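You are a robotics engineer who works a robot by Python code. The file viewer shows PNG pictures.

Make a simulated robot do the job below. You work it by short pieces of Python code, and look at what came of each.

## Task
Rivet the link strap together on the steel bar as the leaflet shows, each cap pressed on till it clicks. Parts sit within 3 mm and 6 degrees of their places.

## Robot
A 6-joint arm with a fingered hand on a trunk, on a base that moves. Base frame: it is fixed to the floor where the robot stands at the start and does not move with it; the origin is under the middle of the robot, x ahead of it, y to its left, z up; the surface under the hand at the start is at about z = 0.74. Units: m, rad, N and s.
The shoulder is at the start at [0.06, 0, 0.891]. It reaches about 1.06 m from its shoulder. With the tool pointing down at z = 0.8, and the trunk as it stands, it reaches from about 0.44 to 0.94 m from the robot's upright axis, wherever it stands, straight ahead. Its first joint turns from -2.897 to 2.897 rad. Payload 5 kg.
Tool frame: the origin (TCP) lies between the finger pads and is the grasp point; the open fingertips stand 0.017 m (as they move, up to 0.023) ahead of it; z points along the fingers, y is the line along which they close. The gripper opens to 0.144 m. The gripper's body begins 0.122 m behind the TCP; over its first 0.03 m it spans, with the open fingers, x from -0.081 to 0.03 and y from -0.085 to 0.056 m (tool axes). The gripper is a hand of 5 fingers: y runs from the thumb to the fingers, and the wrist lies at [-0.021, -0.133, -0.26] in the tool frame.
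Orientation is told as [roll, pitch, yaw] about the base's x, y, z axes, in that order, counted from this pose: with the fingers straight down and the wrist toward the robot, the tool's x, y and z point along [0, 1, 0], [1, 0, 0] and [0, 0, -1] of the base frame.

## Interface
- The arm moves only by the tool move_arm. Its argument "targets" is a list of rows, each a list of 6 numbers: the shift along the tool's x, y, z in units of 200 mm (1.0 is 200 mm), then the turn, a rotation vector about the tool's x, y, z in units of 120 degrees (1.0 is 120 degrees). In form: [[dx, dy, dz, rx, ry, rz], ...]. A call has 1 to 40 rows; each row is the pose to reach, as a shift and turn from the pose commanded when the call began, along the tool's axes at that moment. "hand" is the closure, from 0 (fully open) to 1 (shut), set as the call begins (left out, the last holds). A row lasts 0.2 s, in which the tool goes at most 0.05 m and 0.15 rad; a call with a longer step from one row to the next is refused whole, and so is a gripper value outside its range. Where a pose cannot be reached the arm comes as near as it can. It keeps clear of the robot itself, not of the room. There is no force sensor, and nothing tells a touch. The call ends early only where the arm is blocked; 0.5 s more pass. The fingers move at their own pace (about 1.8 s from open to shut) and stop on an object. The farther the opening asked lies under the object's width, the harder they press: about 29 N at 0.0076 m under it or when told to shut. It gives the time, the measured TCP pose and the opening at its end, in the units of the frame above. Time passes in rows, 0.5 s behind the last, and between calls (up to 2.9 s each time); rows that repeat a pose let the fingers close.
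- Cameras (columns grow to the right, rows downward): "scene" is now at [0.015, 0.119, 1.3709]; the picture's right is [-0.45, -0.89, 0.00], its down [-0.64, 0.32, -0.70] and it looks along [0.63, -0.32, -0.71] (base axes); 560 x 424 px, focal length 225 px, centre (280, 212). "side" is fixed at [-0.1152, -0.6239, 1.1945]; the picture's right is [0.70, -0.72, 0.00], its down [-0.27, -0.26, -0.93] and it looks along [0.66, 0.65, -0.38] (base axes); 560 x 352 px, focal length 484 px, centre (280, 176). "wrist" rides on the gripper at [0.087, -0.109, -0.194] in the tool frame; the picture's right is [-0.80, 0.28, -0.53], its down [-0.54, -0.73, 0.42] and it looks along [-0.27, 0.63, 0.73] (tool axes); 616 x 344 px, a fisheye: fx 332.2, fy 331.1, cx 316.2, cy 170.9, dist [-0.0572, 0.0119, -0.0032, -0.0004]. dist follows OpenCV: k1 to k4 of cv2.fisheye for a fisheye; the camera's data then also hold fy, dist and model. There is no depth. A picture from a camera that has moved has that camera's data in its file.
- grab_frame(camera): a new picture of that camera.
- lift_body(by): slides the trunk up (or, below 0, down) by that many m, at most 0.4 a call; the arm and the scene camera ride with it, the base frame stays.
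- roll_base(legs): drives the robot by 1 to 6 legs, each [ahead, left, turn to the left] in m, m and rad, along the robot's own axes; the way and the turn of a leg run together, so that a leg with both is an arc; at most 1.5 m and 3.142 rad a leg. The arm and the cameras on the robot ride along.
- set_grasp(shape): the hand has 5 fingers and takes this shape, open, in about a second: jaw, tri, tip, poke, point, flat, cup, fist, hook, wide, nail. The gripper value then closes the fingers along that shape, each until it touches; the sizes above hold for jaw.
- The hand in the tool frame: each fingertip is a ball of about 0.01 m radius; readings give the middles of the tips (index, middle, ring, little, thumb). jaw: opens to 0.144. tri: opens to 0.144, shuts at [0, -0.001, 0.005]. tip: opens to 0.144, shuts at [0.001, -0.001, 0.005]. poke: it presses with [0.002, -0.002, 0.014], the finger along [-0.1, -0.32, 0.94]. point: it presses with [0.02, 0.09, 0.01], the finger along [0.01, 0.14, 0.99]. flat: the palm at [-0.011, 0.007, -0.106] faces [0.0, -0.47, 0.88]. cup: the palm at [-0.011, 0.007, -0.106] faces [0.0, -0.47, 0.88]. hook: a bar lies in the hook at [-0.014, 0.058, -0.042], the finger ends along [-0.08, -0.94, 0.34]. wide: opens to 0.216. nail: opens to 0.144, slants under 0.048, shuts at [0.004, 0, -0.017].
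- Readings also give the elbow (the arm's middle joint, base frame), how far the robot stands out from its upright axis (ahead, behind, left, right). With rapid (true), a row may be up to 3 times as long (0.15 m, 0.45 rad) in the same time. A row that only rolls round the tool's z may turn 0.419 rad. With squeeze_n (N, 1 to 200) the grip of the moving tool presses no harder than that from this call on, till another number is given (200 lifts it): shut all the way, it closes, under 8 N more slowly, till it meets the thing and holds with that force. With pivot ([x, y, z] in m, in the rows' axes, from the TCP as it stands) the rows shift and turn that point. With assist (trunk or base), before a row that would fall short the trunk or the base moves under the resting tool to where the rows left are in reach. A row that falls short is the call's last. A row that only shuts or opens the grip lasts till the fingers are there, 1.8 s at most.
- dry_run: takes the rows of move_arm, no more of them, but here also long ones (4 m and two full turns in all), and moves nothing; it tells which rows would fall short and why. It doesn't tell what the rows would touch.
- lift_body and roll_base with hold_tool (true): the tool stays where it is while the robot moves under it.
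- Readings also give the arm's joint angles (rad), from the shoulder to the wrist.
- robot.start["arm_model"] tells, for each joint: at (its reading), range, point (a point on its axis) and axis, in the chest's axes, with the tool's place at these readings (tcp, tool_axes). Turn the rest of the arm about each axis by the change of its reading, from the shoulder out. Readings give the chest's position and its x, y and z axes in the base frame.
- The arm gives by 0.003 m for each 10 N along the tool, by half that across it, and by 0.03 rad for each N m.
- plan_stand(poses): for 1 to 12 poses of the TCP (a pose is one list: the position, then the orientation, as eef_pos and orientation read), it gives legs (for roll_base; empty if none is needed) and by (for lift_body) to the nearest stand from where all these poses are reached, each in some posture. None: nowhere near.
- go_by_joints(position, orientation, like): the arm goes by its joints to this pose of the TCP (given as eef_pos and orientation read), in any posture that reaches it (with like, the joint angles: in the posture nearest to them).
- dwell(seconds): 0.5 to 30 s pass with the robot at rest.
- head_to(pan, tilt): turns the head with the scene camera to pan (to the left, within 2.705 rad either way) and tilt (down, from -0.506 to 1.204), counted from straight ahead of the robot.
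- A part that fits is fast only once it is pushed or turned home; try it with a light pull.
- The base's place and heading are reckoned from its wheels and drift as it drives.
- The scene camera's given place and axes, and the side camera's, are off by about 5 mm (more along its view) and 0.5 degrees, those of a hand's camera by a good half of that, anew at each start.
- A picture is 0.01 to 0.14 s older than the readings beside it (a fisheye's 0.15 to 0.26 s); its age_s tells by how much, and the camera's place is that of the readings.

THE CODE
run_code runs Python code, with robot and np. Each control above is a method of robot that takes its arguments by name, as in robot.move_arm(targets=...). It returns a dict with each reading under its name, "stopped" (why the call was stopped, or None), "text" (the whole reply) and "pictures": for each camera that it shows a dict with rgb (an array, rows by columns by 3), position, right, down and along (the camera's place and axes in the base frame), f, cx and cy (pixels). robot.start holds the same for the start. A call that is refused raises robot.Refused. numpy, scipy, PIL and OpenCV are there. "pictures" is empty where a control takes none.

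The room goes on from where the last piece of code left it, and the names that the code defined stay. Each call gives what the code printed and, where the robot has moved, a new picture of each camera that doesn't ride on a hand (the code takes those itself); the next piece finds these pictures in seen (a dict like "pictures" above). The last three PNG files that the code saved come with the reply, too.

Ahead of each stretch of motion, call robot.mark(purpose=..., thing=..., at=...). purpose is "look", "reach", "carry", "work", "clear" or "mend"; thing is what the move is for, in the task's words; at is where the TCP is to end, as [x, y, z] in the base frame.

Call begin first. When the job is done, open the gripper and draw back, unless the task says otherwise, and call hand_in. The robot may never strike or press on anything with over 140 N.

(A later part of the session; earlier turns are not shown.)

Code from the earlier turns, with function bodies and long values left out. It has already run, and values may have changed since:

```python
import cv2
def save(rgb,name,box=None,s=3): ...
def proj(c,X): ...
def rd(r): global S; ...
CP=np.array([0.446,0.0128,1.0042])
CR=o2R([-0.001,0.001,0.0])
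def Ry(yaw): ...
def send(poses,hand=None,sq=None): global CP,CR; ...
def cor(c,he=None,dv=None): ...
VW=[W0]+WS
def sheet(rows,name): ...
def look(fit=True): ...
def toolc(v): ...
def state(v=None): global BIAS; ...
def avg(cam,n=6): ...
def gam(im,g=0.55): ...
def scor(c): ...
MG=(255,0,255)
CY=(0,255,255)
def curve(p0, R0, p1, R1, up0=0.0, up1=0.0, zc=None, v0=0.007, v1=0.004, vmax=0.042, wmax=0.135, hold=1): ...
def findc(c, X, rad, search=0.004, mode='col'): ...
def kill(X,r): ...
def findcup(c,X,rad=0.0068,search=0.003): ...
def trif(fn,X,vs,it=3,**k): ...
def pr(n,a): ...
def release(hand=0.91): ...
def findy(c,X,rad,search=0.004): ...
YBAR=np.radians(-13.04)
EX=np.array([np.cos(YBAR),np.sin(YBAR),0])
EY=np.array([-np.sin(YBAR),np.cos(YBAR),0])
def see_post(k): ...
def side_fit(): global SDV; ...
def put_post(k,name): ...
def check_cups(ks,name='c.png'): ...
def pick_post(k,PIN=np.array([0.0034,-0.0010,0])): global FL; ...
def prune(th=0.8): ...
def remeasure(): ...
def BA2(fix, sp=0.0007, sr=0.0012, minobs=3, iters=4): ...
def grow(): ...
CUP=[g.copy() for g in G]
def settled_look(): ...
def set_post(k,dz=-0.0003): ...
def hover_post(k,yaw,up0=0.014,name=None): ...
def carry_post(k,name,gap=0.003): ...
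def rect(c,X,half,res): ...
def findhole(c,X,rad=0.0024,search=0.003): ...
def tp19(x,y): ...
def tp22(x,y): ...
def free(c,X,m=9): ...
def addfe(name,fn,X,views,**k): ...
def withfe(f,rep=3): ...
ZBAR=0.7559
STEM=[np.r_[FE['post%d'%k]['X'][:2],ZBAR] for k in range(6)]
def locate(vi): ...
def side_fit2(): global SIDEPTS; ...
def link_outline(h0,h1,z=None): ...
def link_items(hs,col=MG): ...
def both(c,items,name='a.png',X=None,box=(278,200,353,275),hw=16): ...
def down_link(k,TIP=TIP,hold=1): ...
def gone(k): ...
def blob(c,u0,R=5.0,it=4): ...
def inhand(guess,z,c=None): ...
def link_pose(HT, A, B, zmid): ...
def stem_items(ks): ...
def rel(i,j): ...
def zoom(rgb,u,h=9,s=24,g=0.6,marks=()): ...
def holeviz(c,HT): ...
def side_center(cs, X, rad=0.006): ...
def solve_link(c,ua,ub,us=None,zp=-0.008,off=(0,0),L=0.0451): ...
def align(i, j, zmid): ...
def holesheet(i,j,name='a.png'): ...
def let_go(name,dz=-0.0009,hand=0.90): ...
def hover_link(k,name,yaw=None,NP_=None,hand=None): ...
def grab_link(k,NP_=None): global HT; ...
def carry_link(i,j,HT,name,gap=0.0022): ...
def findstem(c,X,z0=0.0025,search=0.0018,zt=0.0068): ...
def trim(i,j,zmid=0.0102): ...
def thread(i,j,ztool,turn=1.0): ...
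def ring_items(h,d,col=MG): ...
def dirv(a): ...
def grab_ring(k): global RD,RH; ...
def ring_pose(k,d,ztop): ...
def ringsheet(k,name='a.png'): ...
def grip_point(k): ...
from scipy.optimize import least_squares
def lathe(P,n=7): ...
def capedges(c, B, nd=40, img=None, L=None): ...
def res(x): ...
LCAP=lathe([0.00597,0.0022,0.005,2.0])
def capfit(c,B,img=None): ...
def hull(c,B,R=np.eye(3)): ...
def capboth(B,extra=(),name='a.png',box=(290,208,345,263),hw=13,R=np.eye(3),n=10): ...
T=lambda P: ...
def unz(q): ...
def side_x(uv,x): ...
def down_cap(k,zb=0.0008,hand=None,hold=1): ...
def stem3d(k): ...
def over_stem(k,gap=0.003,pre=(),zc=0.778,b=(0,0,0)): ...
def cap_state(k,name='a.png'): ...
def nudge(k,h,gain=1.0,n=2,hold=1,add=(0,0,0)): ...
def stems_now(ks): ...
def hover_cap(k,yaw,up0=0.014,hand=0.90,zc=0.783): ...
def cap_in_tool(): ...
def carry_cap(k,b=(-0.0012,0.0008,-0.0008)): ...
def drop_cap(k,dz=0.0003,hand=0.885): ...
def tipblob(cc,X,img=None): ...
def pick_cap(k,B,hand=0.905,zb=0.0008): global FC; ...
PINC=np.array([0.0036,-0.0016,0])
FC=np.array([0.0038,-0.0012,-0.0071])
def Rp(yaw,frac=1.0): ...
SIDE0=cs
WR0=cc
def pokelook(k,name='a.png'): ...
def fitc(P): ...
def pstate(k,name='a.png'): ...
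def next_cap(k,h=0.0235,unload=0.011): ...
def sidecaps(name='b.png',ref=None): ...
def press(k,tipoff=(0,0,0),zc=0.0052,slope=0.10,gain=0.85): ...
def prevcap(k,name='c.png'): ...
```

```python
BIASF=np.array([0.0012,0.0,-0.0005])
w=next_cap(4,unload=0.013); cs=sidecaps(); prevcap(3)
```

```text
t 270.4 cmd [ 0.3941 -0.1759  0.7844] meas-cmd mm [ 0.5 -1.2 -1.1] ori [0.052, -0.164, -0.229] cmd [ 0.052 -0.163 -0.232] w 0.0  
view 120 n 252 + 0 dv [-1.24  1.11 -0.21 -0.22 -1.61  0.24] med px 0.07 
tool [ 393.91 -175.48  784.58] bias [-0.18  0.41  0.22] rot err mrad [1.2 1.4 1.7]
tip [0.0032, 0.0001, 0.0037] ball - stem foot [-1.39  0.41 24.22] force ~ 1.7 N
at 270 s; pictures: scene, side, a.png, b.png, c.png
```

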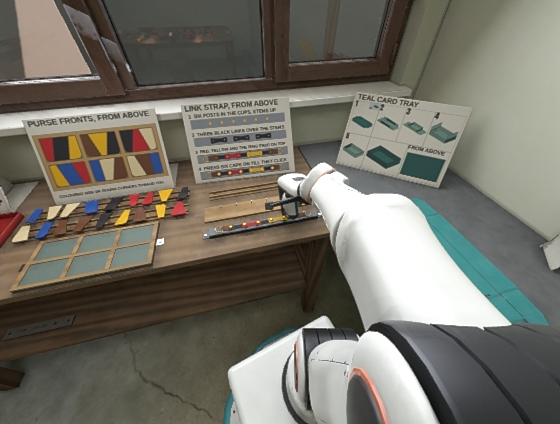

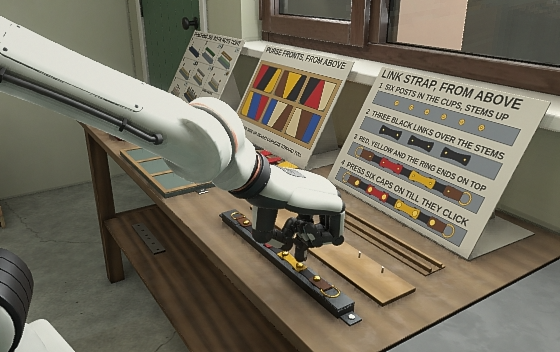

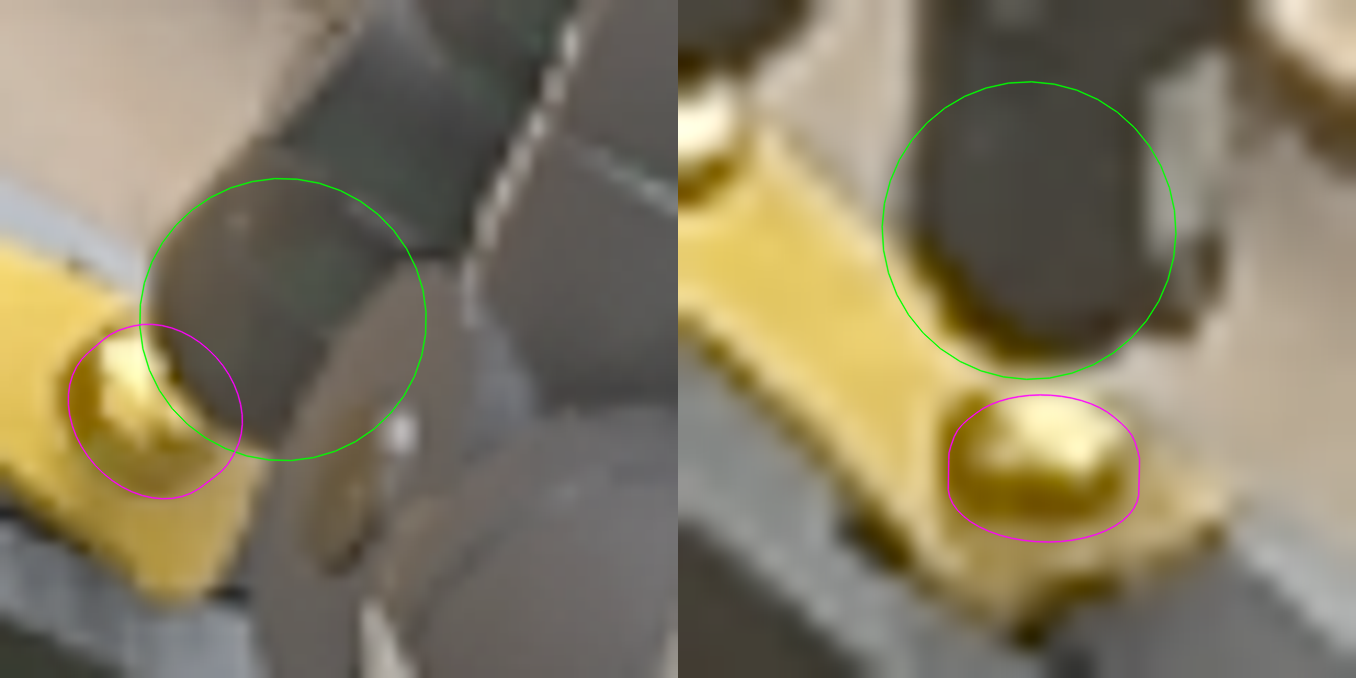

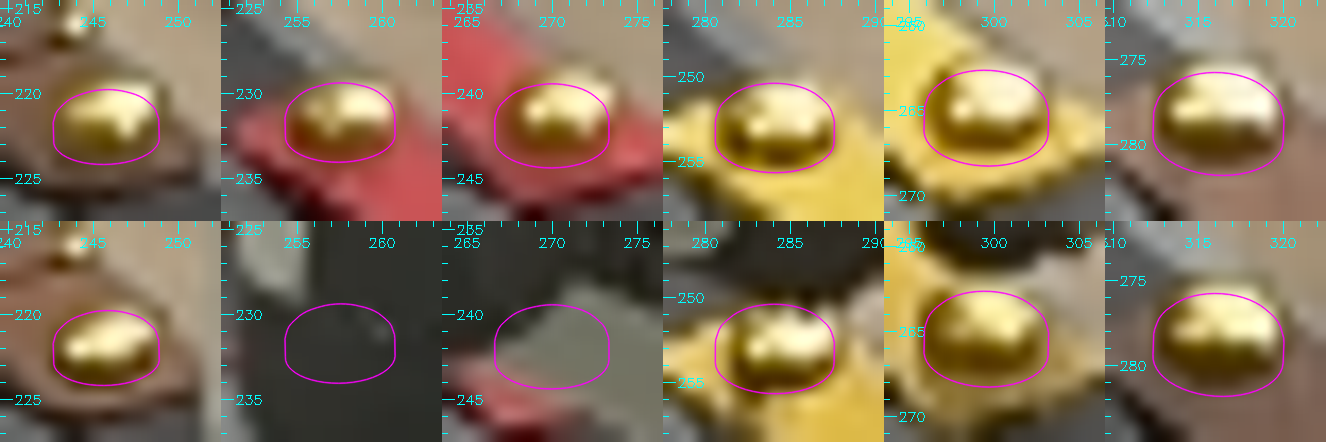

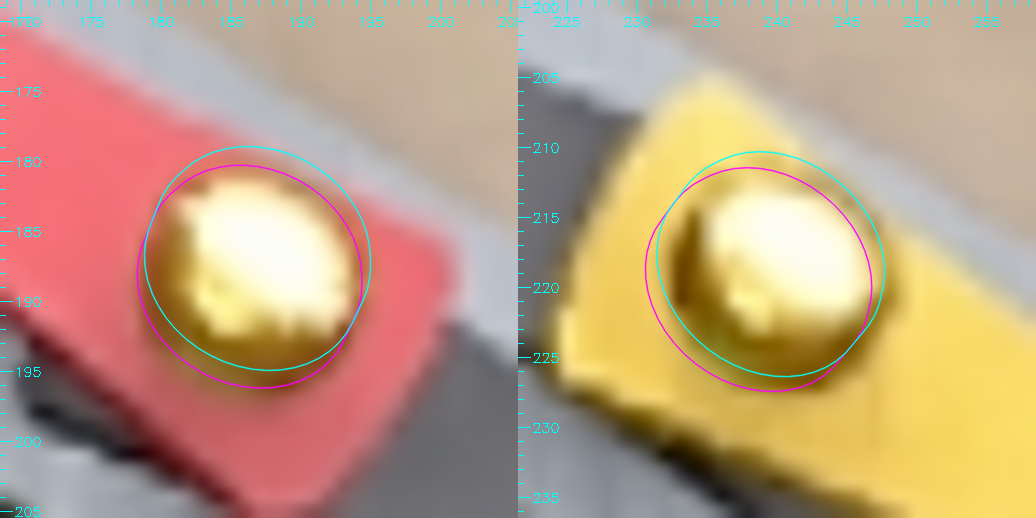

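```python
STEM[3]=STEM[3]+[0.0006,-0.0013,0]; STEM[4]=STEM[4]+[-0.0005,0.0011,0]
w=press(4,tipoff=(-0.0004,0.0015,0),slope=0.0,gain=1.0,zc=0.0045)
```

```text
centre by [-0.46  1.41 -0.  ]
t 272.6 cmd [ 0.3936 -0.1745  0.7649] meas-cmd mm [ 2.4 -0.8 11.5] ori [0.057, -0.179, -0.234] cmd [ 0.052 -0.163 -0.232] w 0.0  
view 121 n 254 + 0 dv [ 0.41  1.77  0.8  -0.5  -1.04 -0.07] med px 0.08 
tool [ 395.75 -175.79  776.12] bias [ 2.12 -1.31 11.25] rot err mrad [ -0.1 -14.4  -2. ]
tip [0.0032, 0.0001, 0.0037] ball - stem foot [ 1.03 -1.   15.74] force ~ 38.5 N
at 274 s; pictures: scene, side, a.png
```

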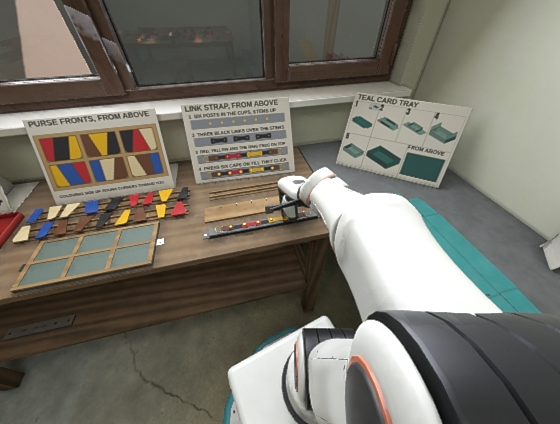

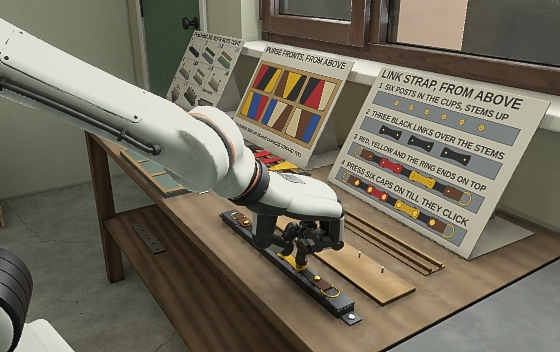

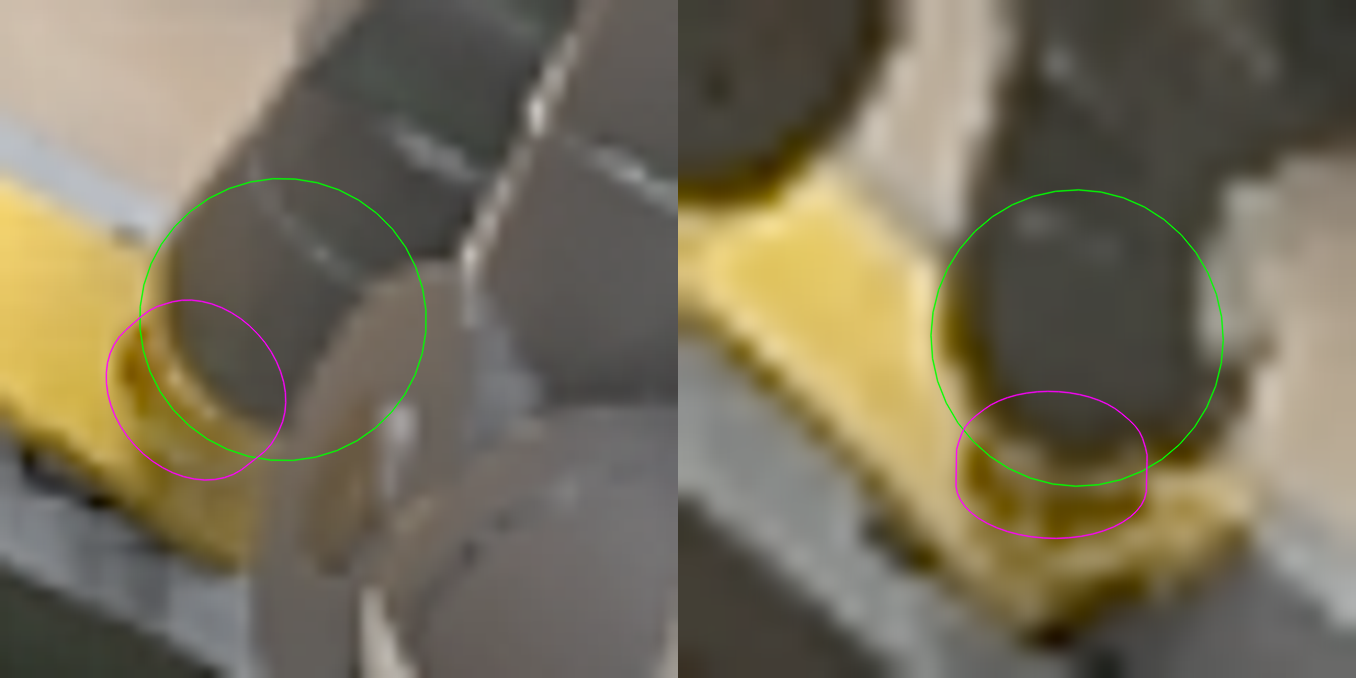

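```python
STEM[5]=STEM[5]+[0.0003,0,0]
BIASF=np.array([0.0022,-0.0010,-0.0003])
w=next_cap(5,unload=0.013); cs=sidecaps(); prevcap(4)
```

```text
t 275.4 cmd [ 0.3833 -0.2188  0.7842] meas-cmd mm [-0.3 -0.1 -1.1] ori [0.054, -0.164, -0.231] cmd [ 0.052 -0.163 -0.232] w 0.0  
view 122 n 215 + 0 dv [ 0.13 -0.04  0.79  2.86 -0.69 -1.85] med px 0.09 
tool [ 382.3  -218.87  782.77] bias [-1.01 -0.03 -1.4 ] rot err mrad [ 2.8 -0.   1.5]
tip [0.0044, -0.0015, 0.0033] ball - stem foot [-3.22  0.99 22.41] force ~ -3.7 N
at 275 s; pictures: scene, side, a.png, b.png, c.png
```

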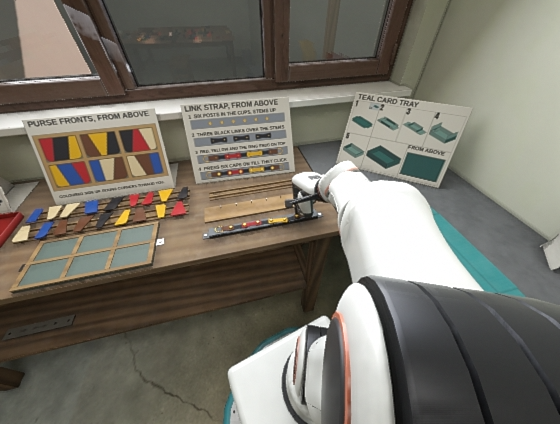

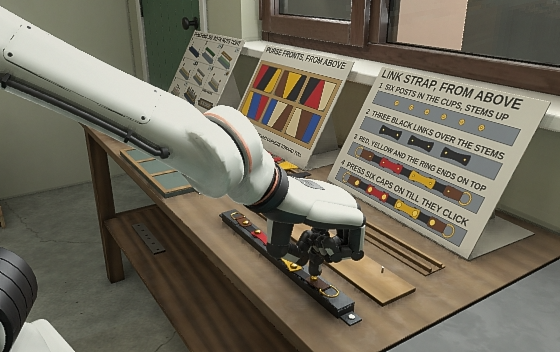

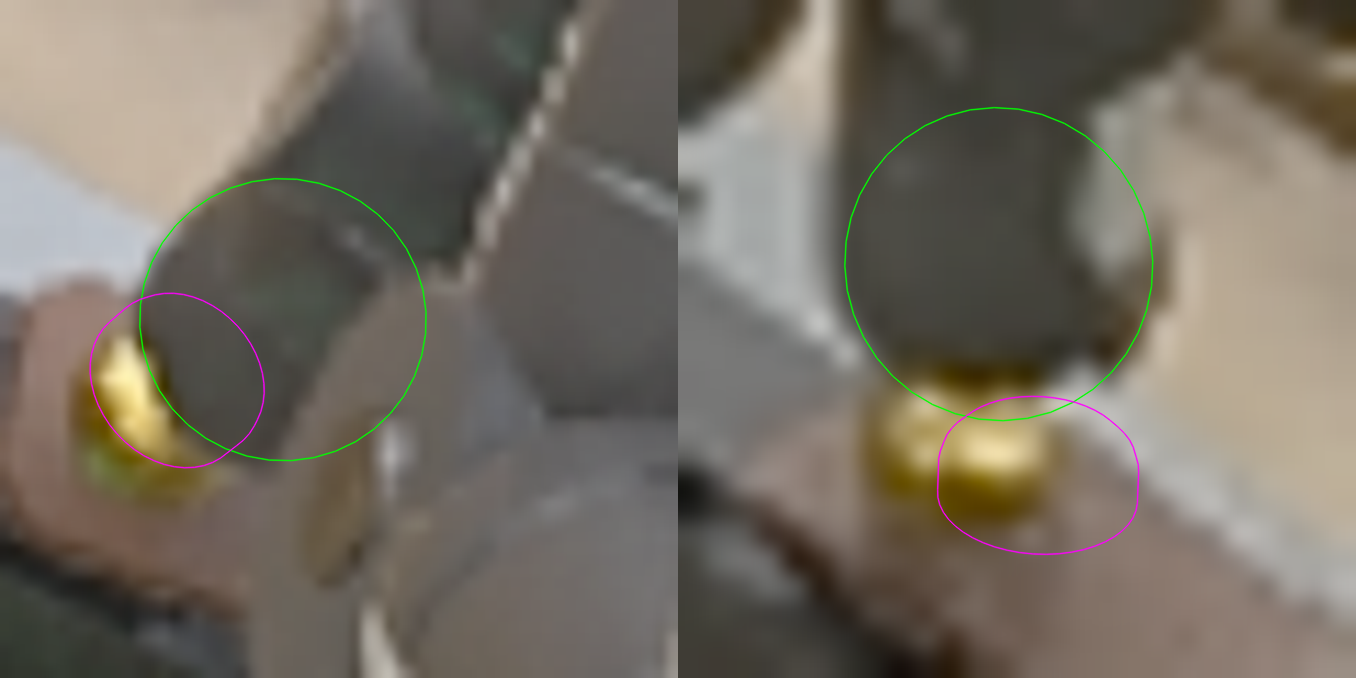

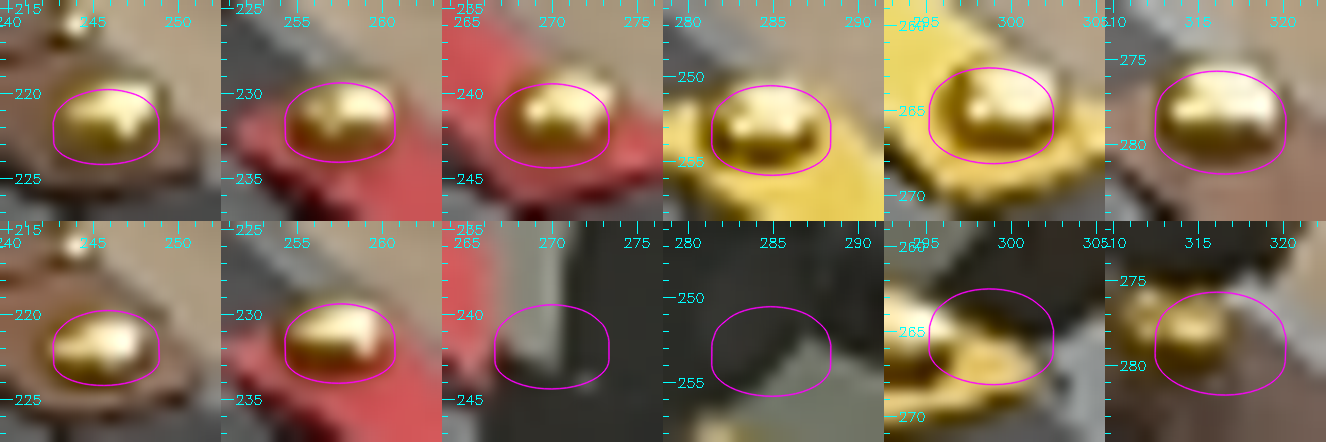

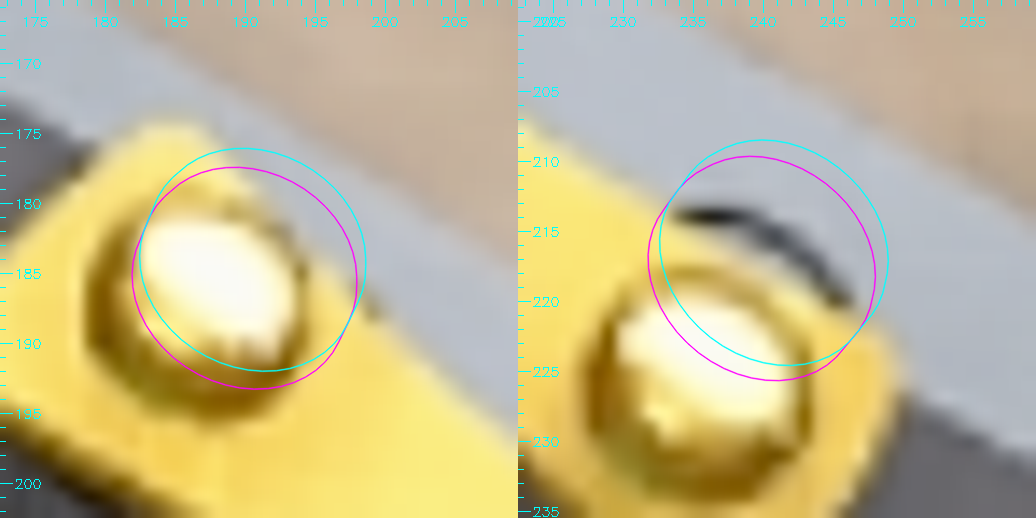

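```python
c=VW[-1]; cc=dict(cor(c)); cc['rgb']=avg('wrist',16)['rgb']; cs=scor(avg('side',24))
save(gam(cc['rgb'],0.8),'a.png',(20,90,350,300),4)
def barview(cc,z=0.005,s0=-0.06,s1=0.30,w=0.03,res=0.00025,marks=True):
    a=np.arange(s0,s1,res); b=np.arange(w,-w,-res); A,Bm=np.meshgrid(a,b)
    O=np.r_[CUP[0][:2],ZBAR+z]; P=O+(-EY)[None,None]*A[...,None]+EX[None,None]*Bm[...,None]
    uv=proj(cc,P).astype(np.float32); im=np.ascontiguousarray(cv2.remap(gam(cc['rgb'],0.8),uv[...,0],uv[...,1],cv2.INTER_CUBIC))
    if marks:
        for k in range(6):
            q=(int(((CUP[k]-O)@(-EY)-s0)/res),int((w-(CUP[k]-O)@EX)/res)); cv2.circle(im,q,int(0.006/res),CY,1,cv2.LINE_AA); cv2.drawMarker(im,q,CY,cv2.MARKER_CROSS,7,1)
    return im
sheet([[barview(WR0,0.009)],[barview(cc,0.0075)],[barview(cs,0.0075)]],'b.png')
save(gam(cs['rgb'],0.7),'c.png',(215,200,365,330),8)
print([np.round(c_,4) for c_ in CUP])
```

```text
[array([0.435 , 0.0039, 0.7562]), array([ 0.4249, -0.0399,  0.7562]), array([ 0.4148, -0.0837,  0.7562]), array([ 0.4048, -0.1274,  0.7562]), array([ 0.3948, -0.1711,  0.7562]), array([ 0.3847, -0.2153,  0.7562])]
at 275 s; pictures: a.png, b.png, c.png
```

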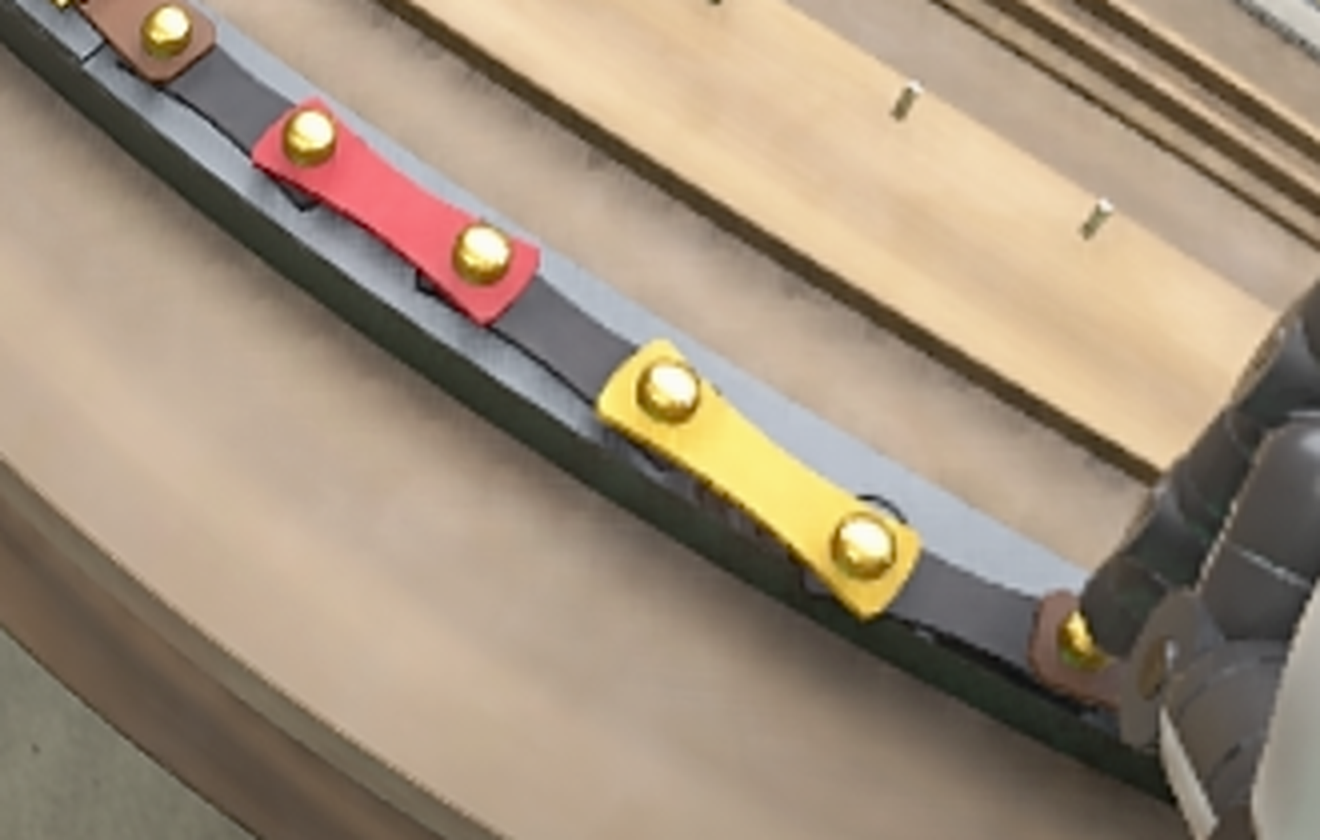

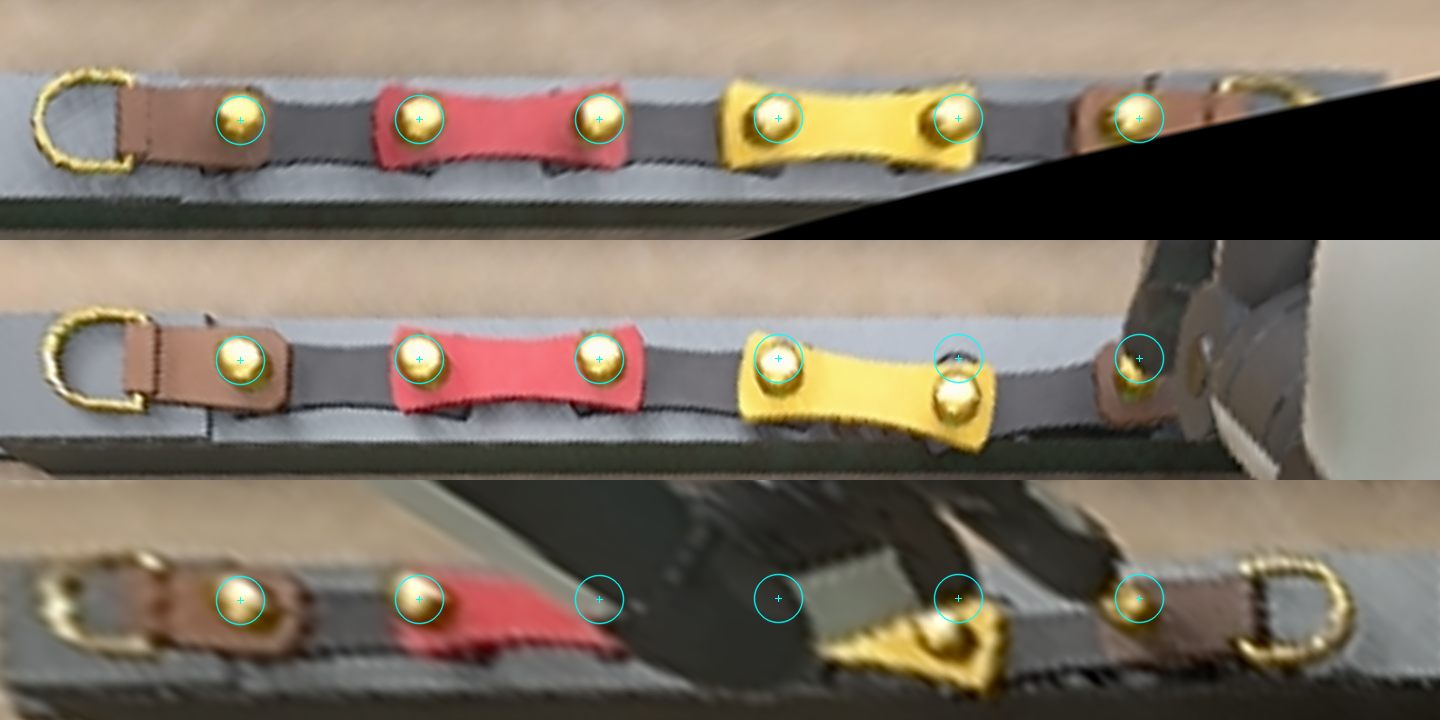

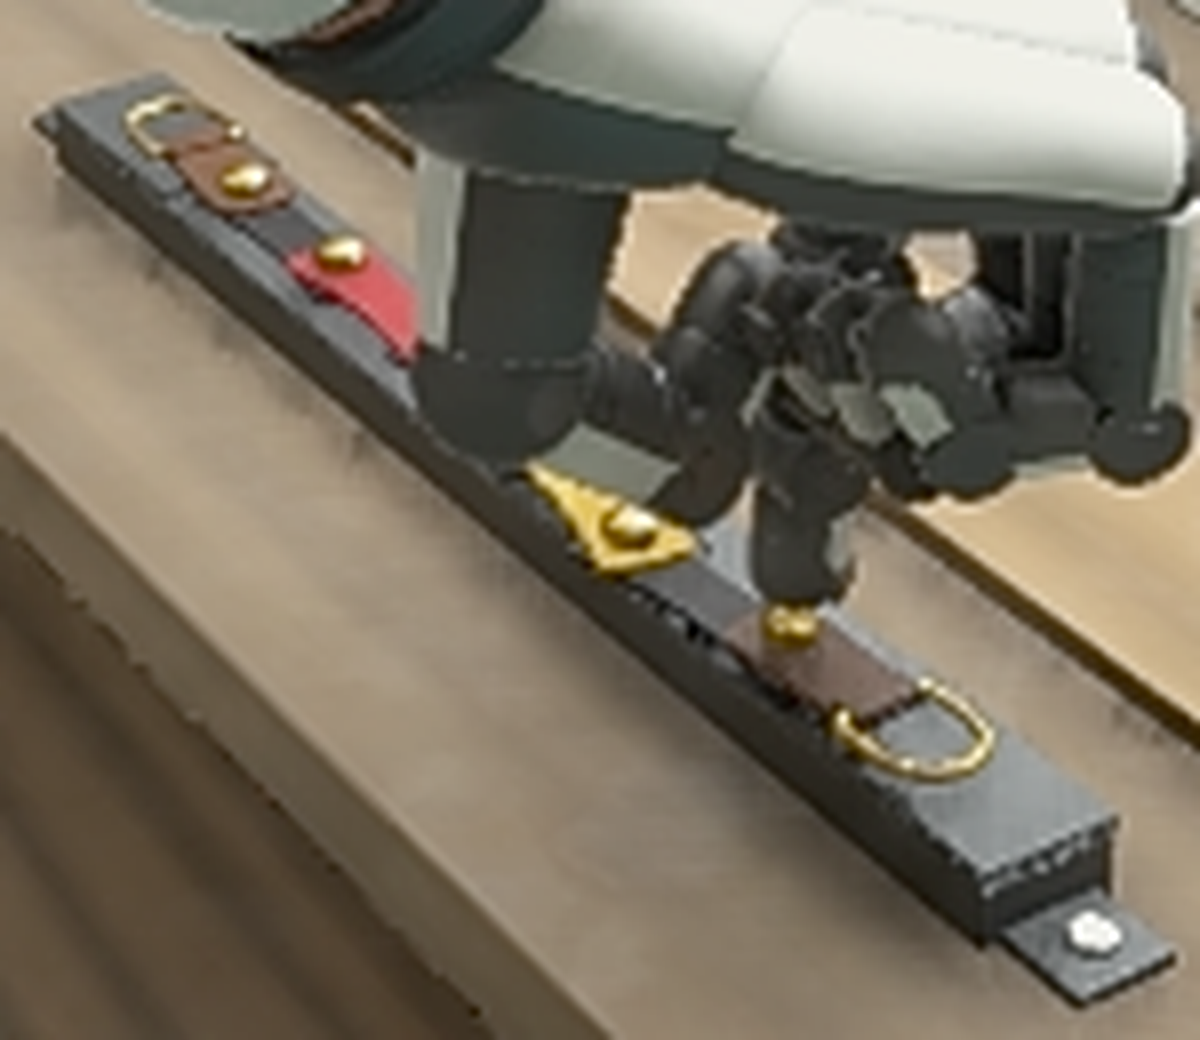

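```python
R0=Ry(YBAR); C5=CUP[4]-EX*0.0095
tgt=np.r_[C5[:2],0.803]-R0@PINC
robot.mark(purpose='mend',thing='link strap',at=[float(tgt[0]),float(tgt[1]),0.755])
send(curve(CP,CR,tgt,R0,up0=0.012,zc=0.803,v0=0.007,v1=0.010,hold=0))
r=rd(robot.set_grasp(shape='nail')); print(r['fingertips'],r['width'])
c=settled_look(); tp,tR=state()
cc=dict(cor(c)); cc['rgb']=avg('wrist',12)['rgb']; cs=scor(avg('side',20)); WR1=cc; SIDE1=cs
save(cc['rgb'],'c.png',None,2); sheet([[barview(cc,0.0075)],[barview(cs,0.0075)]],'b.png')
```

```text
t 276.6 cmd [ 0.3862 -0.1728  0.803 ] meas-cmd mm [-0.  -3.   0.7] ori [-0.002, -0.001, -0.23] cmd [ 0.     0.    -0.228] w 0.0  
[[-0.0009, 0.0761, 0.0062], [-0.0127, -0.0054, -0.0669], [-0.0361, -0.0105, -0.0775], [-0.0517, -0.0118, -0.0883], [0.0014, -0.0765, 0.004]] 0.1342
view 123 n 222 + 0 dv [ 0.26  0.66  0.63  0.04 -0.07 -1.16] med px 0.14 
tool [ 385.44 -174.3   802.46] bias [-0.8  -1.48 -0.54] rot err mrad [ 0.5 -1.2 -0.7]
at 284 s; pictures: scene, side, c.png, b.png
```

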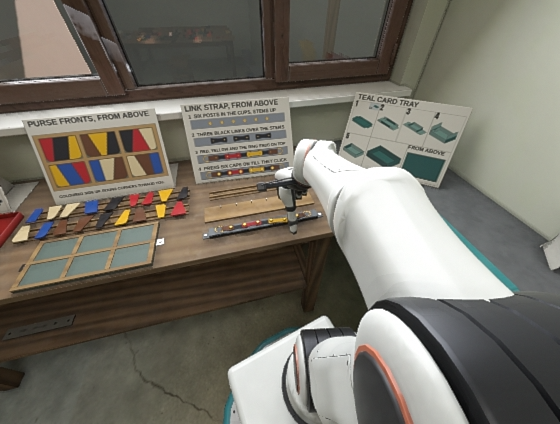

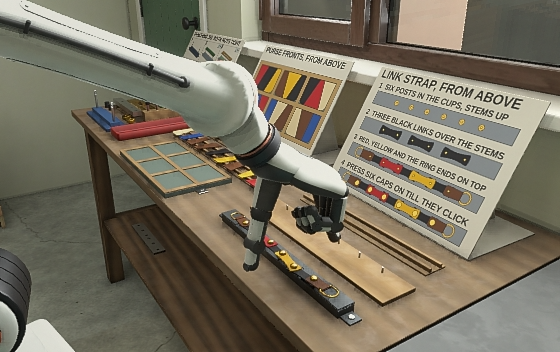

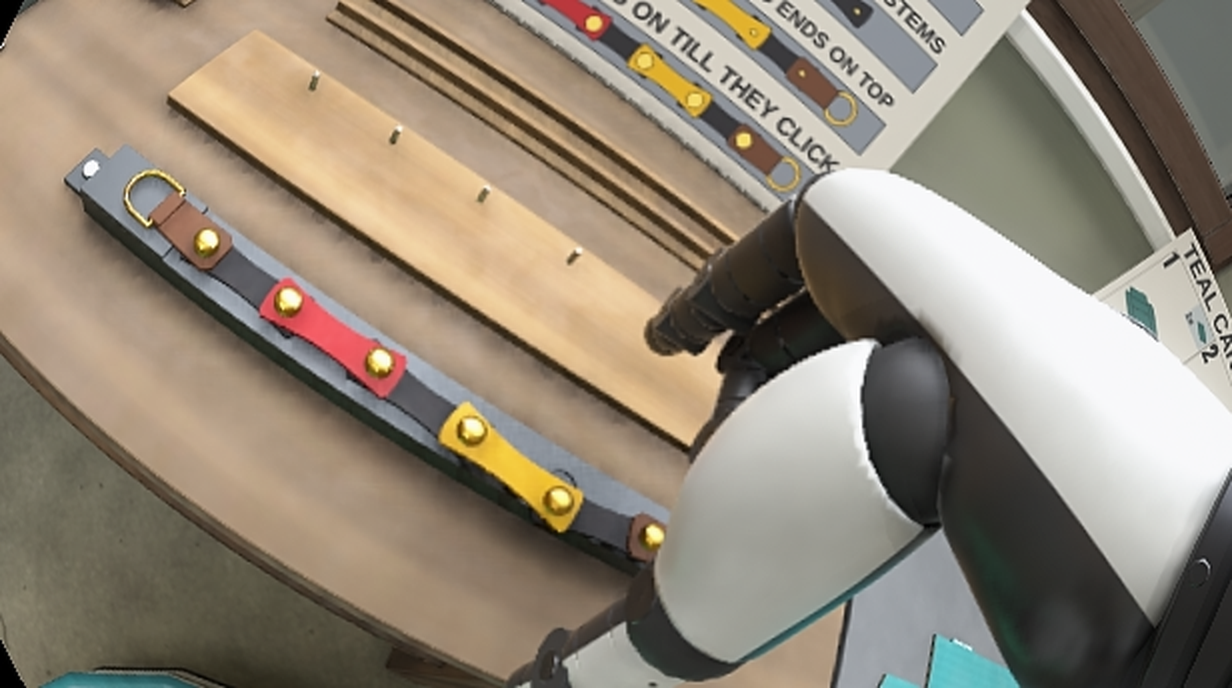

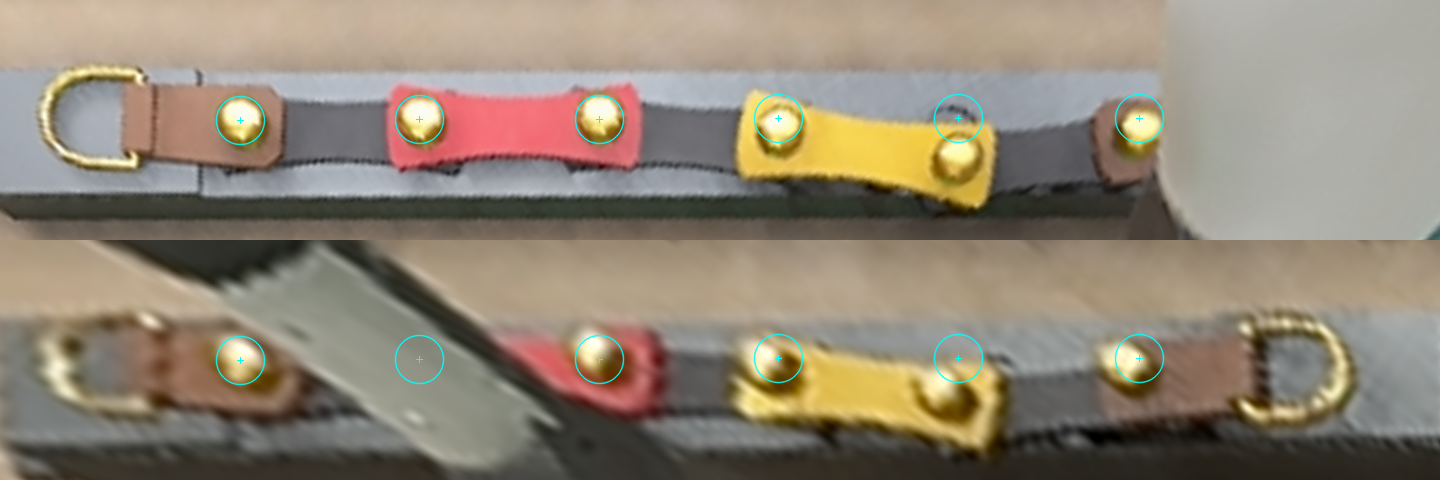

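```python
def fit3(views,B,iters=3):
    for it in range(iters):
        O=[]
        for cc,wt in views:
            E=capedges(cc,B,L=LCAP)
            if len(E)>8: O.append((cc,np.array([e[0] for e in E]),np.array([e[1] for e in E]),wt))
        g=least_squares(lambda x:np.concatenate([wt*((proj(cc,B+x*1e-3+LCAP)@N.T).max(0)-(Q*N).sum(1)) for cc,Q,N,wt in O]),np.zeros(3),loss='soft_l1',f_scale=0.3)
        B=B+g.x*1e-3
    return B
def bar(B,k): d=B-np.r_[CUP[k][:2],ZBAR]; return np.round(np.array([d@EX,d@EY,d[2]])*1000,2)
G0=[(0,0,5),(0,0,5),(0,0,5),(-3,0.5,5.5),(-9.5,0.5,6),(-3.5,0.5,7.5)]
CB={}
for k in range(6):
    B=np.r_[CUP[k][:2],ZBAR]+(G0[k][0]*EX+G0[k][1]*EY+[0,0,G0[k][2]])*1e-3
    V=[(WR1,1)]+([(SIDE1,1)] if k!=1 else [(scor(avg('side',1)),0.001)])+([(cor(VW[122]),1)] if k<5 else [])
    CB[k]=fit3(V,B); print(k+1,'across, along, height',bar(CB[k],k))
sheet([[zoom(WR1['rgb'],proj(WR1,CB[k]+[0,0,.002]),h=11,s=10,g=0.8,marks=[(proj(WR1,hull(WR1,CB[k])),MG)]) for k in range(6)],
       [zoom(SIDE1['rgb'],proj(SIDE1,CB[k]+[0,0,.002]),h=5,s=21,g=0.8,marks=[(proj(SIDE1,hull(SIDE1,CB[k])),MG)])[:230,:230] for k in range(6)]],'a.png')
print('before pressing')
for k in range(5): print(k+1,bar(fit3([(WR0,1),(SIDE0,1)],STEM[k]+[0,0,0.0065]),k))
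```

```text
1 across, along, height [0.   0.32 3.74]
2 across, along, height [-0.13 -0.17  4.59]
3 across, along, height [ 0.53 -0.13  4.87]
4 across, along, height [-3.54 -0.07  7.35]
5 across, along, height [-10.81   0.81   7.43]
6 across, along, height [-4.37  0.99  6.82]
before pressing
1 [ 1.4  -0.27  4.92]
2 [ 0.65 -0.95  4.68]
3 [ 0.23 -0.05  6.72]
4 [0.61 0.04 5.  ]
5 [0.51 0.27 5.05]
at 286 s; pictures: a.png
```

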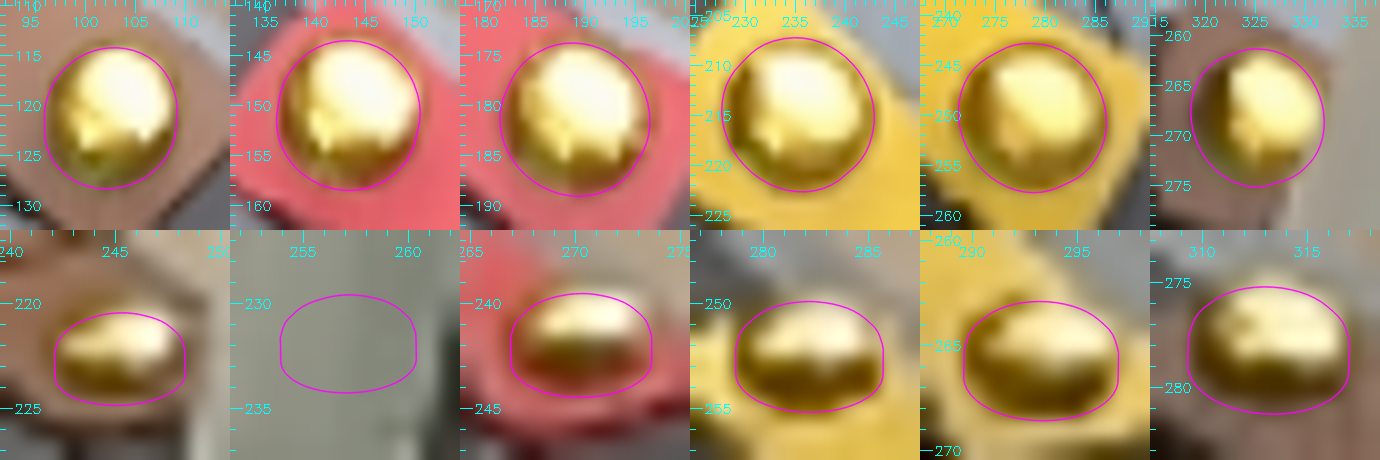

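```python
def frombar(k,a,l,h): return np.r_[CUP[k][:2],ZBAR]+(a*EX+l*EY+np.array([0,0,h]))*1e-3
B5=frombar(4,-10.4,0.7,7.0); PINC=np.array([0.0038,-0.0015,0])
tgt=B5-R0@PINC; tgt[2]=0.7690; tgt-=np.array([-0.0008,0.0,0])
p0=CP.copy(); f=np.array([0.03,0.08,0.16,0.27,0.42,0.6,0.78,0.92,1,1,1])
send([(p0+(tgt-p0)*x,R0) for x in f],hand=0.925,sq=5)
c=settled_look(); tp,tR=state(); print(np.round(tR.T@(B5-tp)*1000,2),S['fingertips'][0],S['fingertips'][4])
capboth(B5,box=(270,205,340,275),hw=16)
```

```text
t 290.3 cmd [ 0.3862 -0.1721  0.769 ] meas-cmd mm [ 0.2 -1.9 -1. ] ori [0.0, 0.0, -0.227] cmd [ 0.     0.    -0.228] w 0.0133  
view 124 n 165 + 0 dv [-0.88 -0.08  0.73 -0.66  0.33 -0.36] med px 0.1 
tool [ 386.15 -172.57  768.21] bias [-0.03 -0.45 -0.79] rot err mrad [ 0.3 -1.5 -1.7]
[ 4.06 -2.37  5.3 ] [0.0042, 0.0163, -0.0156] [0.0031, -0.0187, -0.0178]
at 290 s; pictures: scene, side, a.png
```

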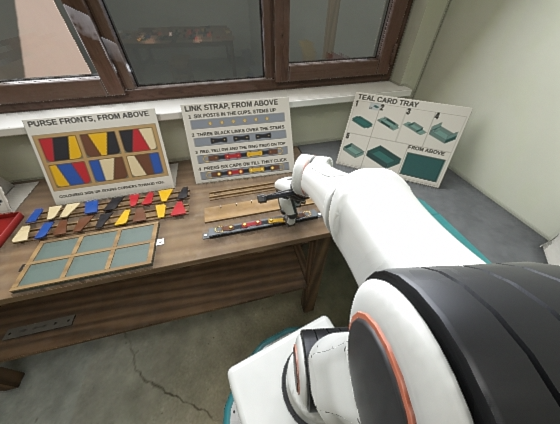

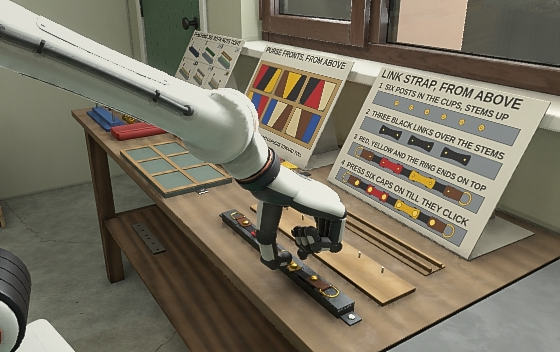

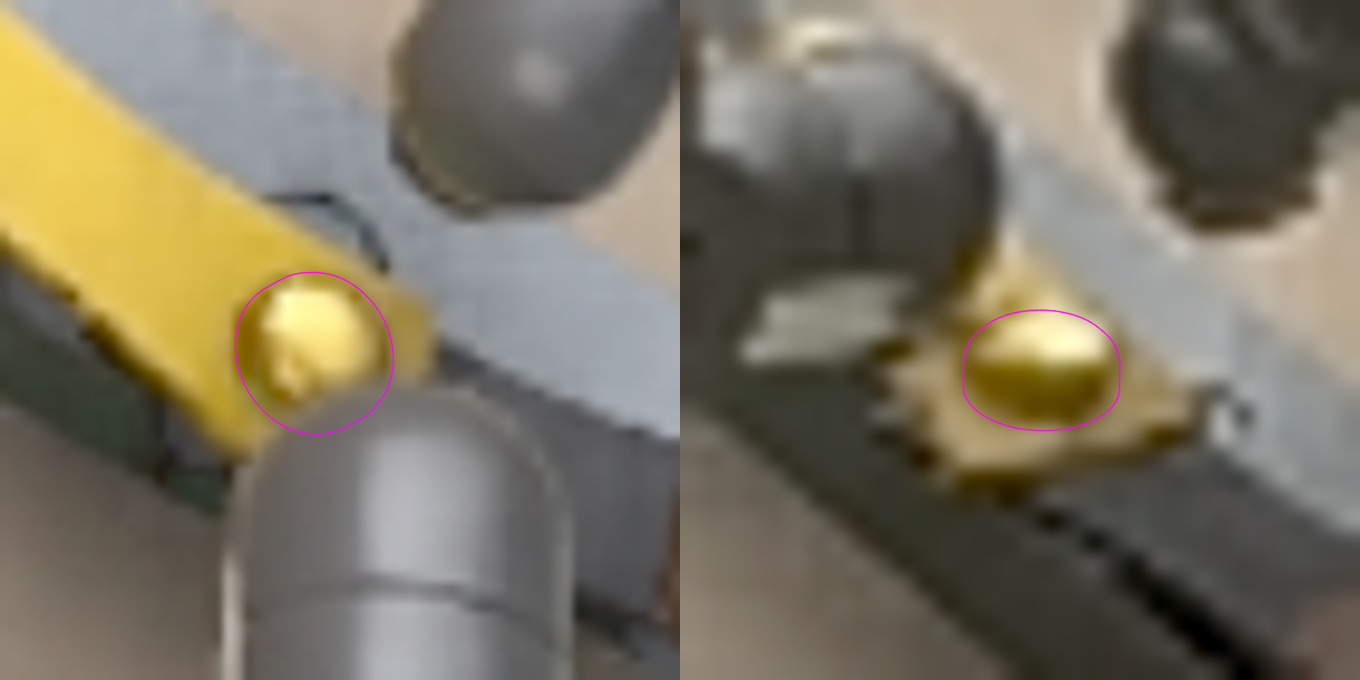

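```python
def regrip(B,zt,zb=0.0,dxy=(0,0)):
    global FC
    tp,tR=toolc(VW[-1]); tgt=B-tR@PINC; tgt[2]=zt; d=tgt-tp+[dxy[0],dxy[1],-zb]; p0=CP.copy()
    send([(p0+d*[0.7,0.7,0.35],CR),(p0+d*[1,1,0.68],CR),(p0+d*[1,1,0.9],CR),(p0+d,CR)])
    r=send([(CP,CR)],hand=1.0,sq=5); print(r['fingertips'][0],r['fingertips'][4])
    c=look(); tp,tR=state(); F=tR.T@(B-tp); print('cap base in tool before closing',np.round(F*1000,2))
    FC=np.array([F[0],-0.0015,F[2]]); capboth(tp+tR@FC,box=(280,200,350,270),hw=15)
regrip(B5,0.7561)
```

```text
t 291.4 cmd [ 0.3854 -0.1717  0.7569] meas-cmd mm [ 1.1 -0.9  0.3] ori [0.0, 0.0, -0.227] cmd [ 0.     0.    -0.228] w 0.0101  
t 292.6 cmd [ 0.3854 -0.1717  0.7569] meas-cmd mm [ 1.1 -1.   0.8] ori [0.0, 0.0, -0.227] cmd [ 0.     0.    -0.228] w 0.0041  
[0.0047, 0.0114, -0.016] [0.0031, -0.0141, -0.0184]
view 125 n 150 + 0 dv [-0.17  0.54 -0.85 -0.04 -0.17 -0.01] med px 0.09 
tool [ 385.53 -171.66  756.62] bias [ 0.13 -0.   -0.27] rot err mrad [ 0.2 -1.3 -1.6]
cap base in tool before closing [ 3.33 -1.54 -6.28]
at 297 s; pictures: scene, side, a.png
```

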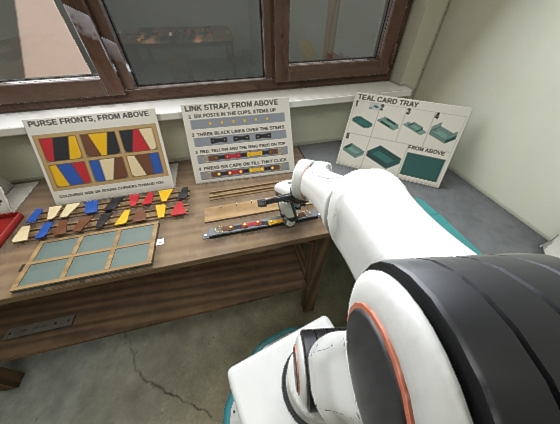

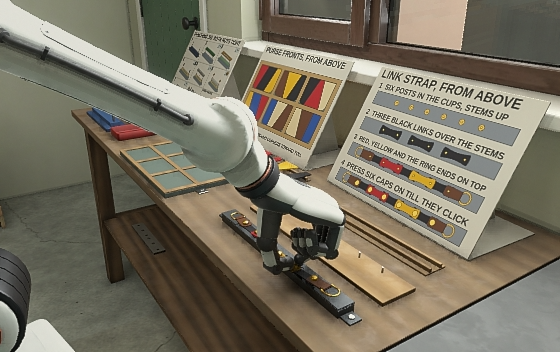

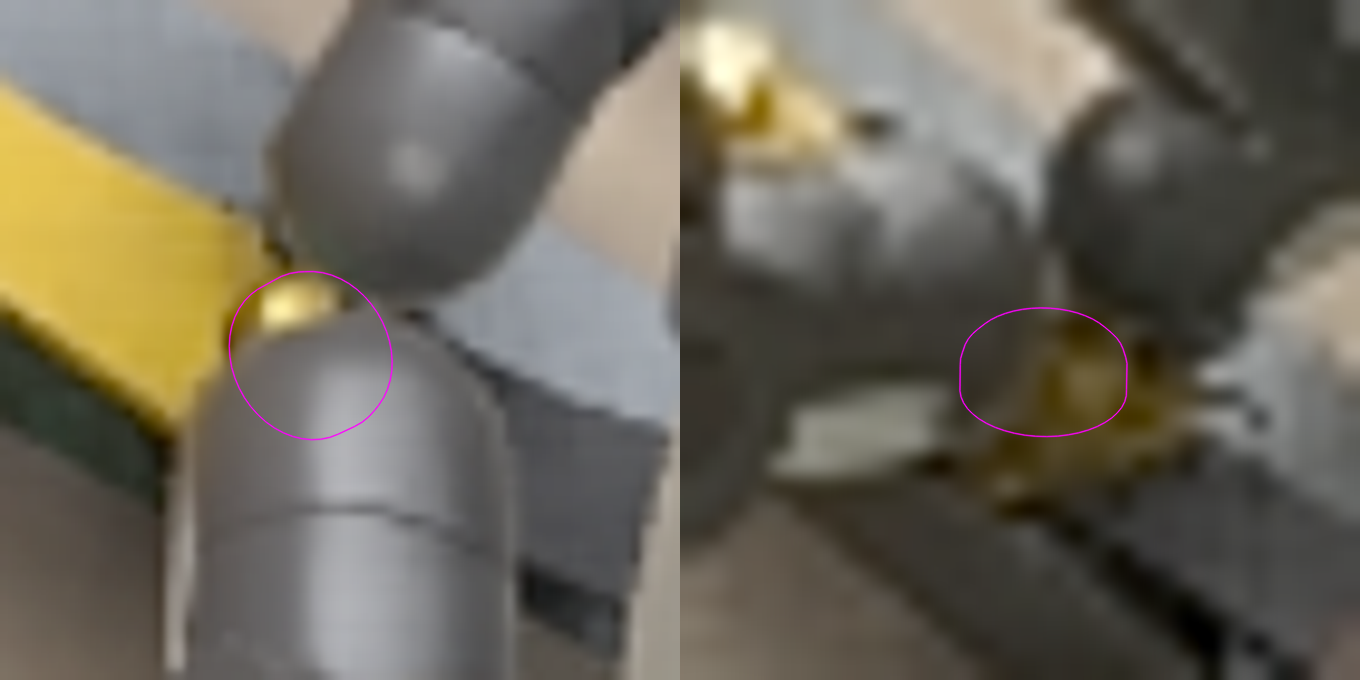

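```python
FC=np.array([0.0035,-0.0017,-0.0063])
def snap(): return avg('wrist',10)['rgb'],avg('side',12)['rgb']
def compare(A,Bb,X,name='b.png'):
    cs=scor(avg('side',1)); u=proj(cs,X)
    sheet([[zoom(s[0],(305,232),h=30,s=7,g=0.7)[:425],zoom(s[1],u,h=12,s=17,g=0.6)[:425]] for s in (A,Bb)],name)
A=snap()
robot.mark(purpose='work',thing='cap',at=[float(x) for x in CP+[0,0,0.003]])
send([(CP+[0,0,0.0015],CR),(CP+[0,0,0.003],CR),(CP+[0,0,0.003],CR),(CP+[0,0,0.003],CR)])
c=settled_look(); tp,tR=state(); print(bar(tp+tR@FC,4)); Bb=snap(); compare(A,Bb,B5)
```

```text
t 297.5 cmd [ 0.3854 -0.1717  0.7599] meas-cmd mm [ 1.  -0.3 -0.6] ori [0.0, 0.0, -0.227] cmd [ 0.     0.    -0.228] w 0.0027  
view 126 n 147 + 0 dv [-1.23  0.29  0.59 -0.82 -0.18  0.43] med px 0.11 
tool [ 384.84 -172.02  758.5 ] bias [-0.57 -0.36 -1.4 ] rot err mrad [ 0.1 -1.6 -1.5]
[-11.16   0.36   8.9 ]
at 298 s; pictures: scene, side, b.png
```

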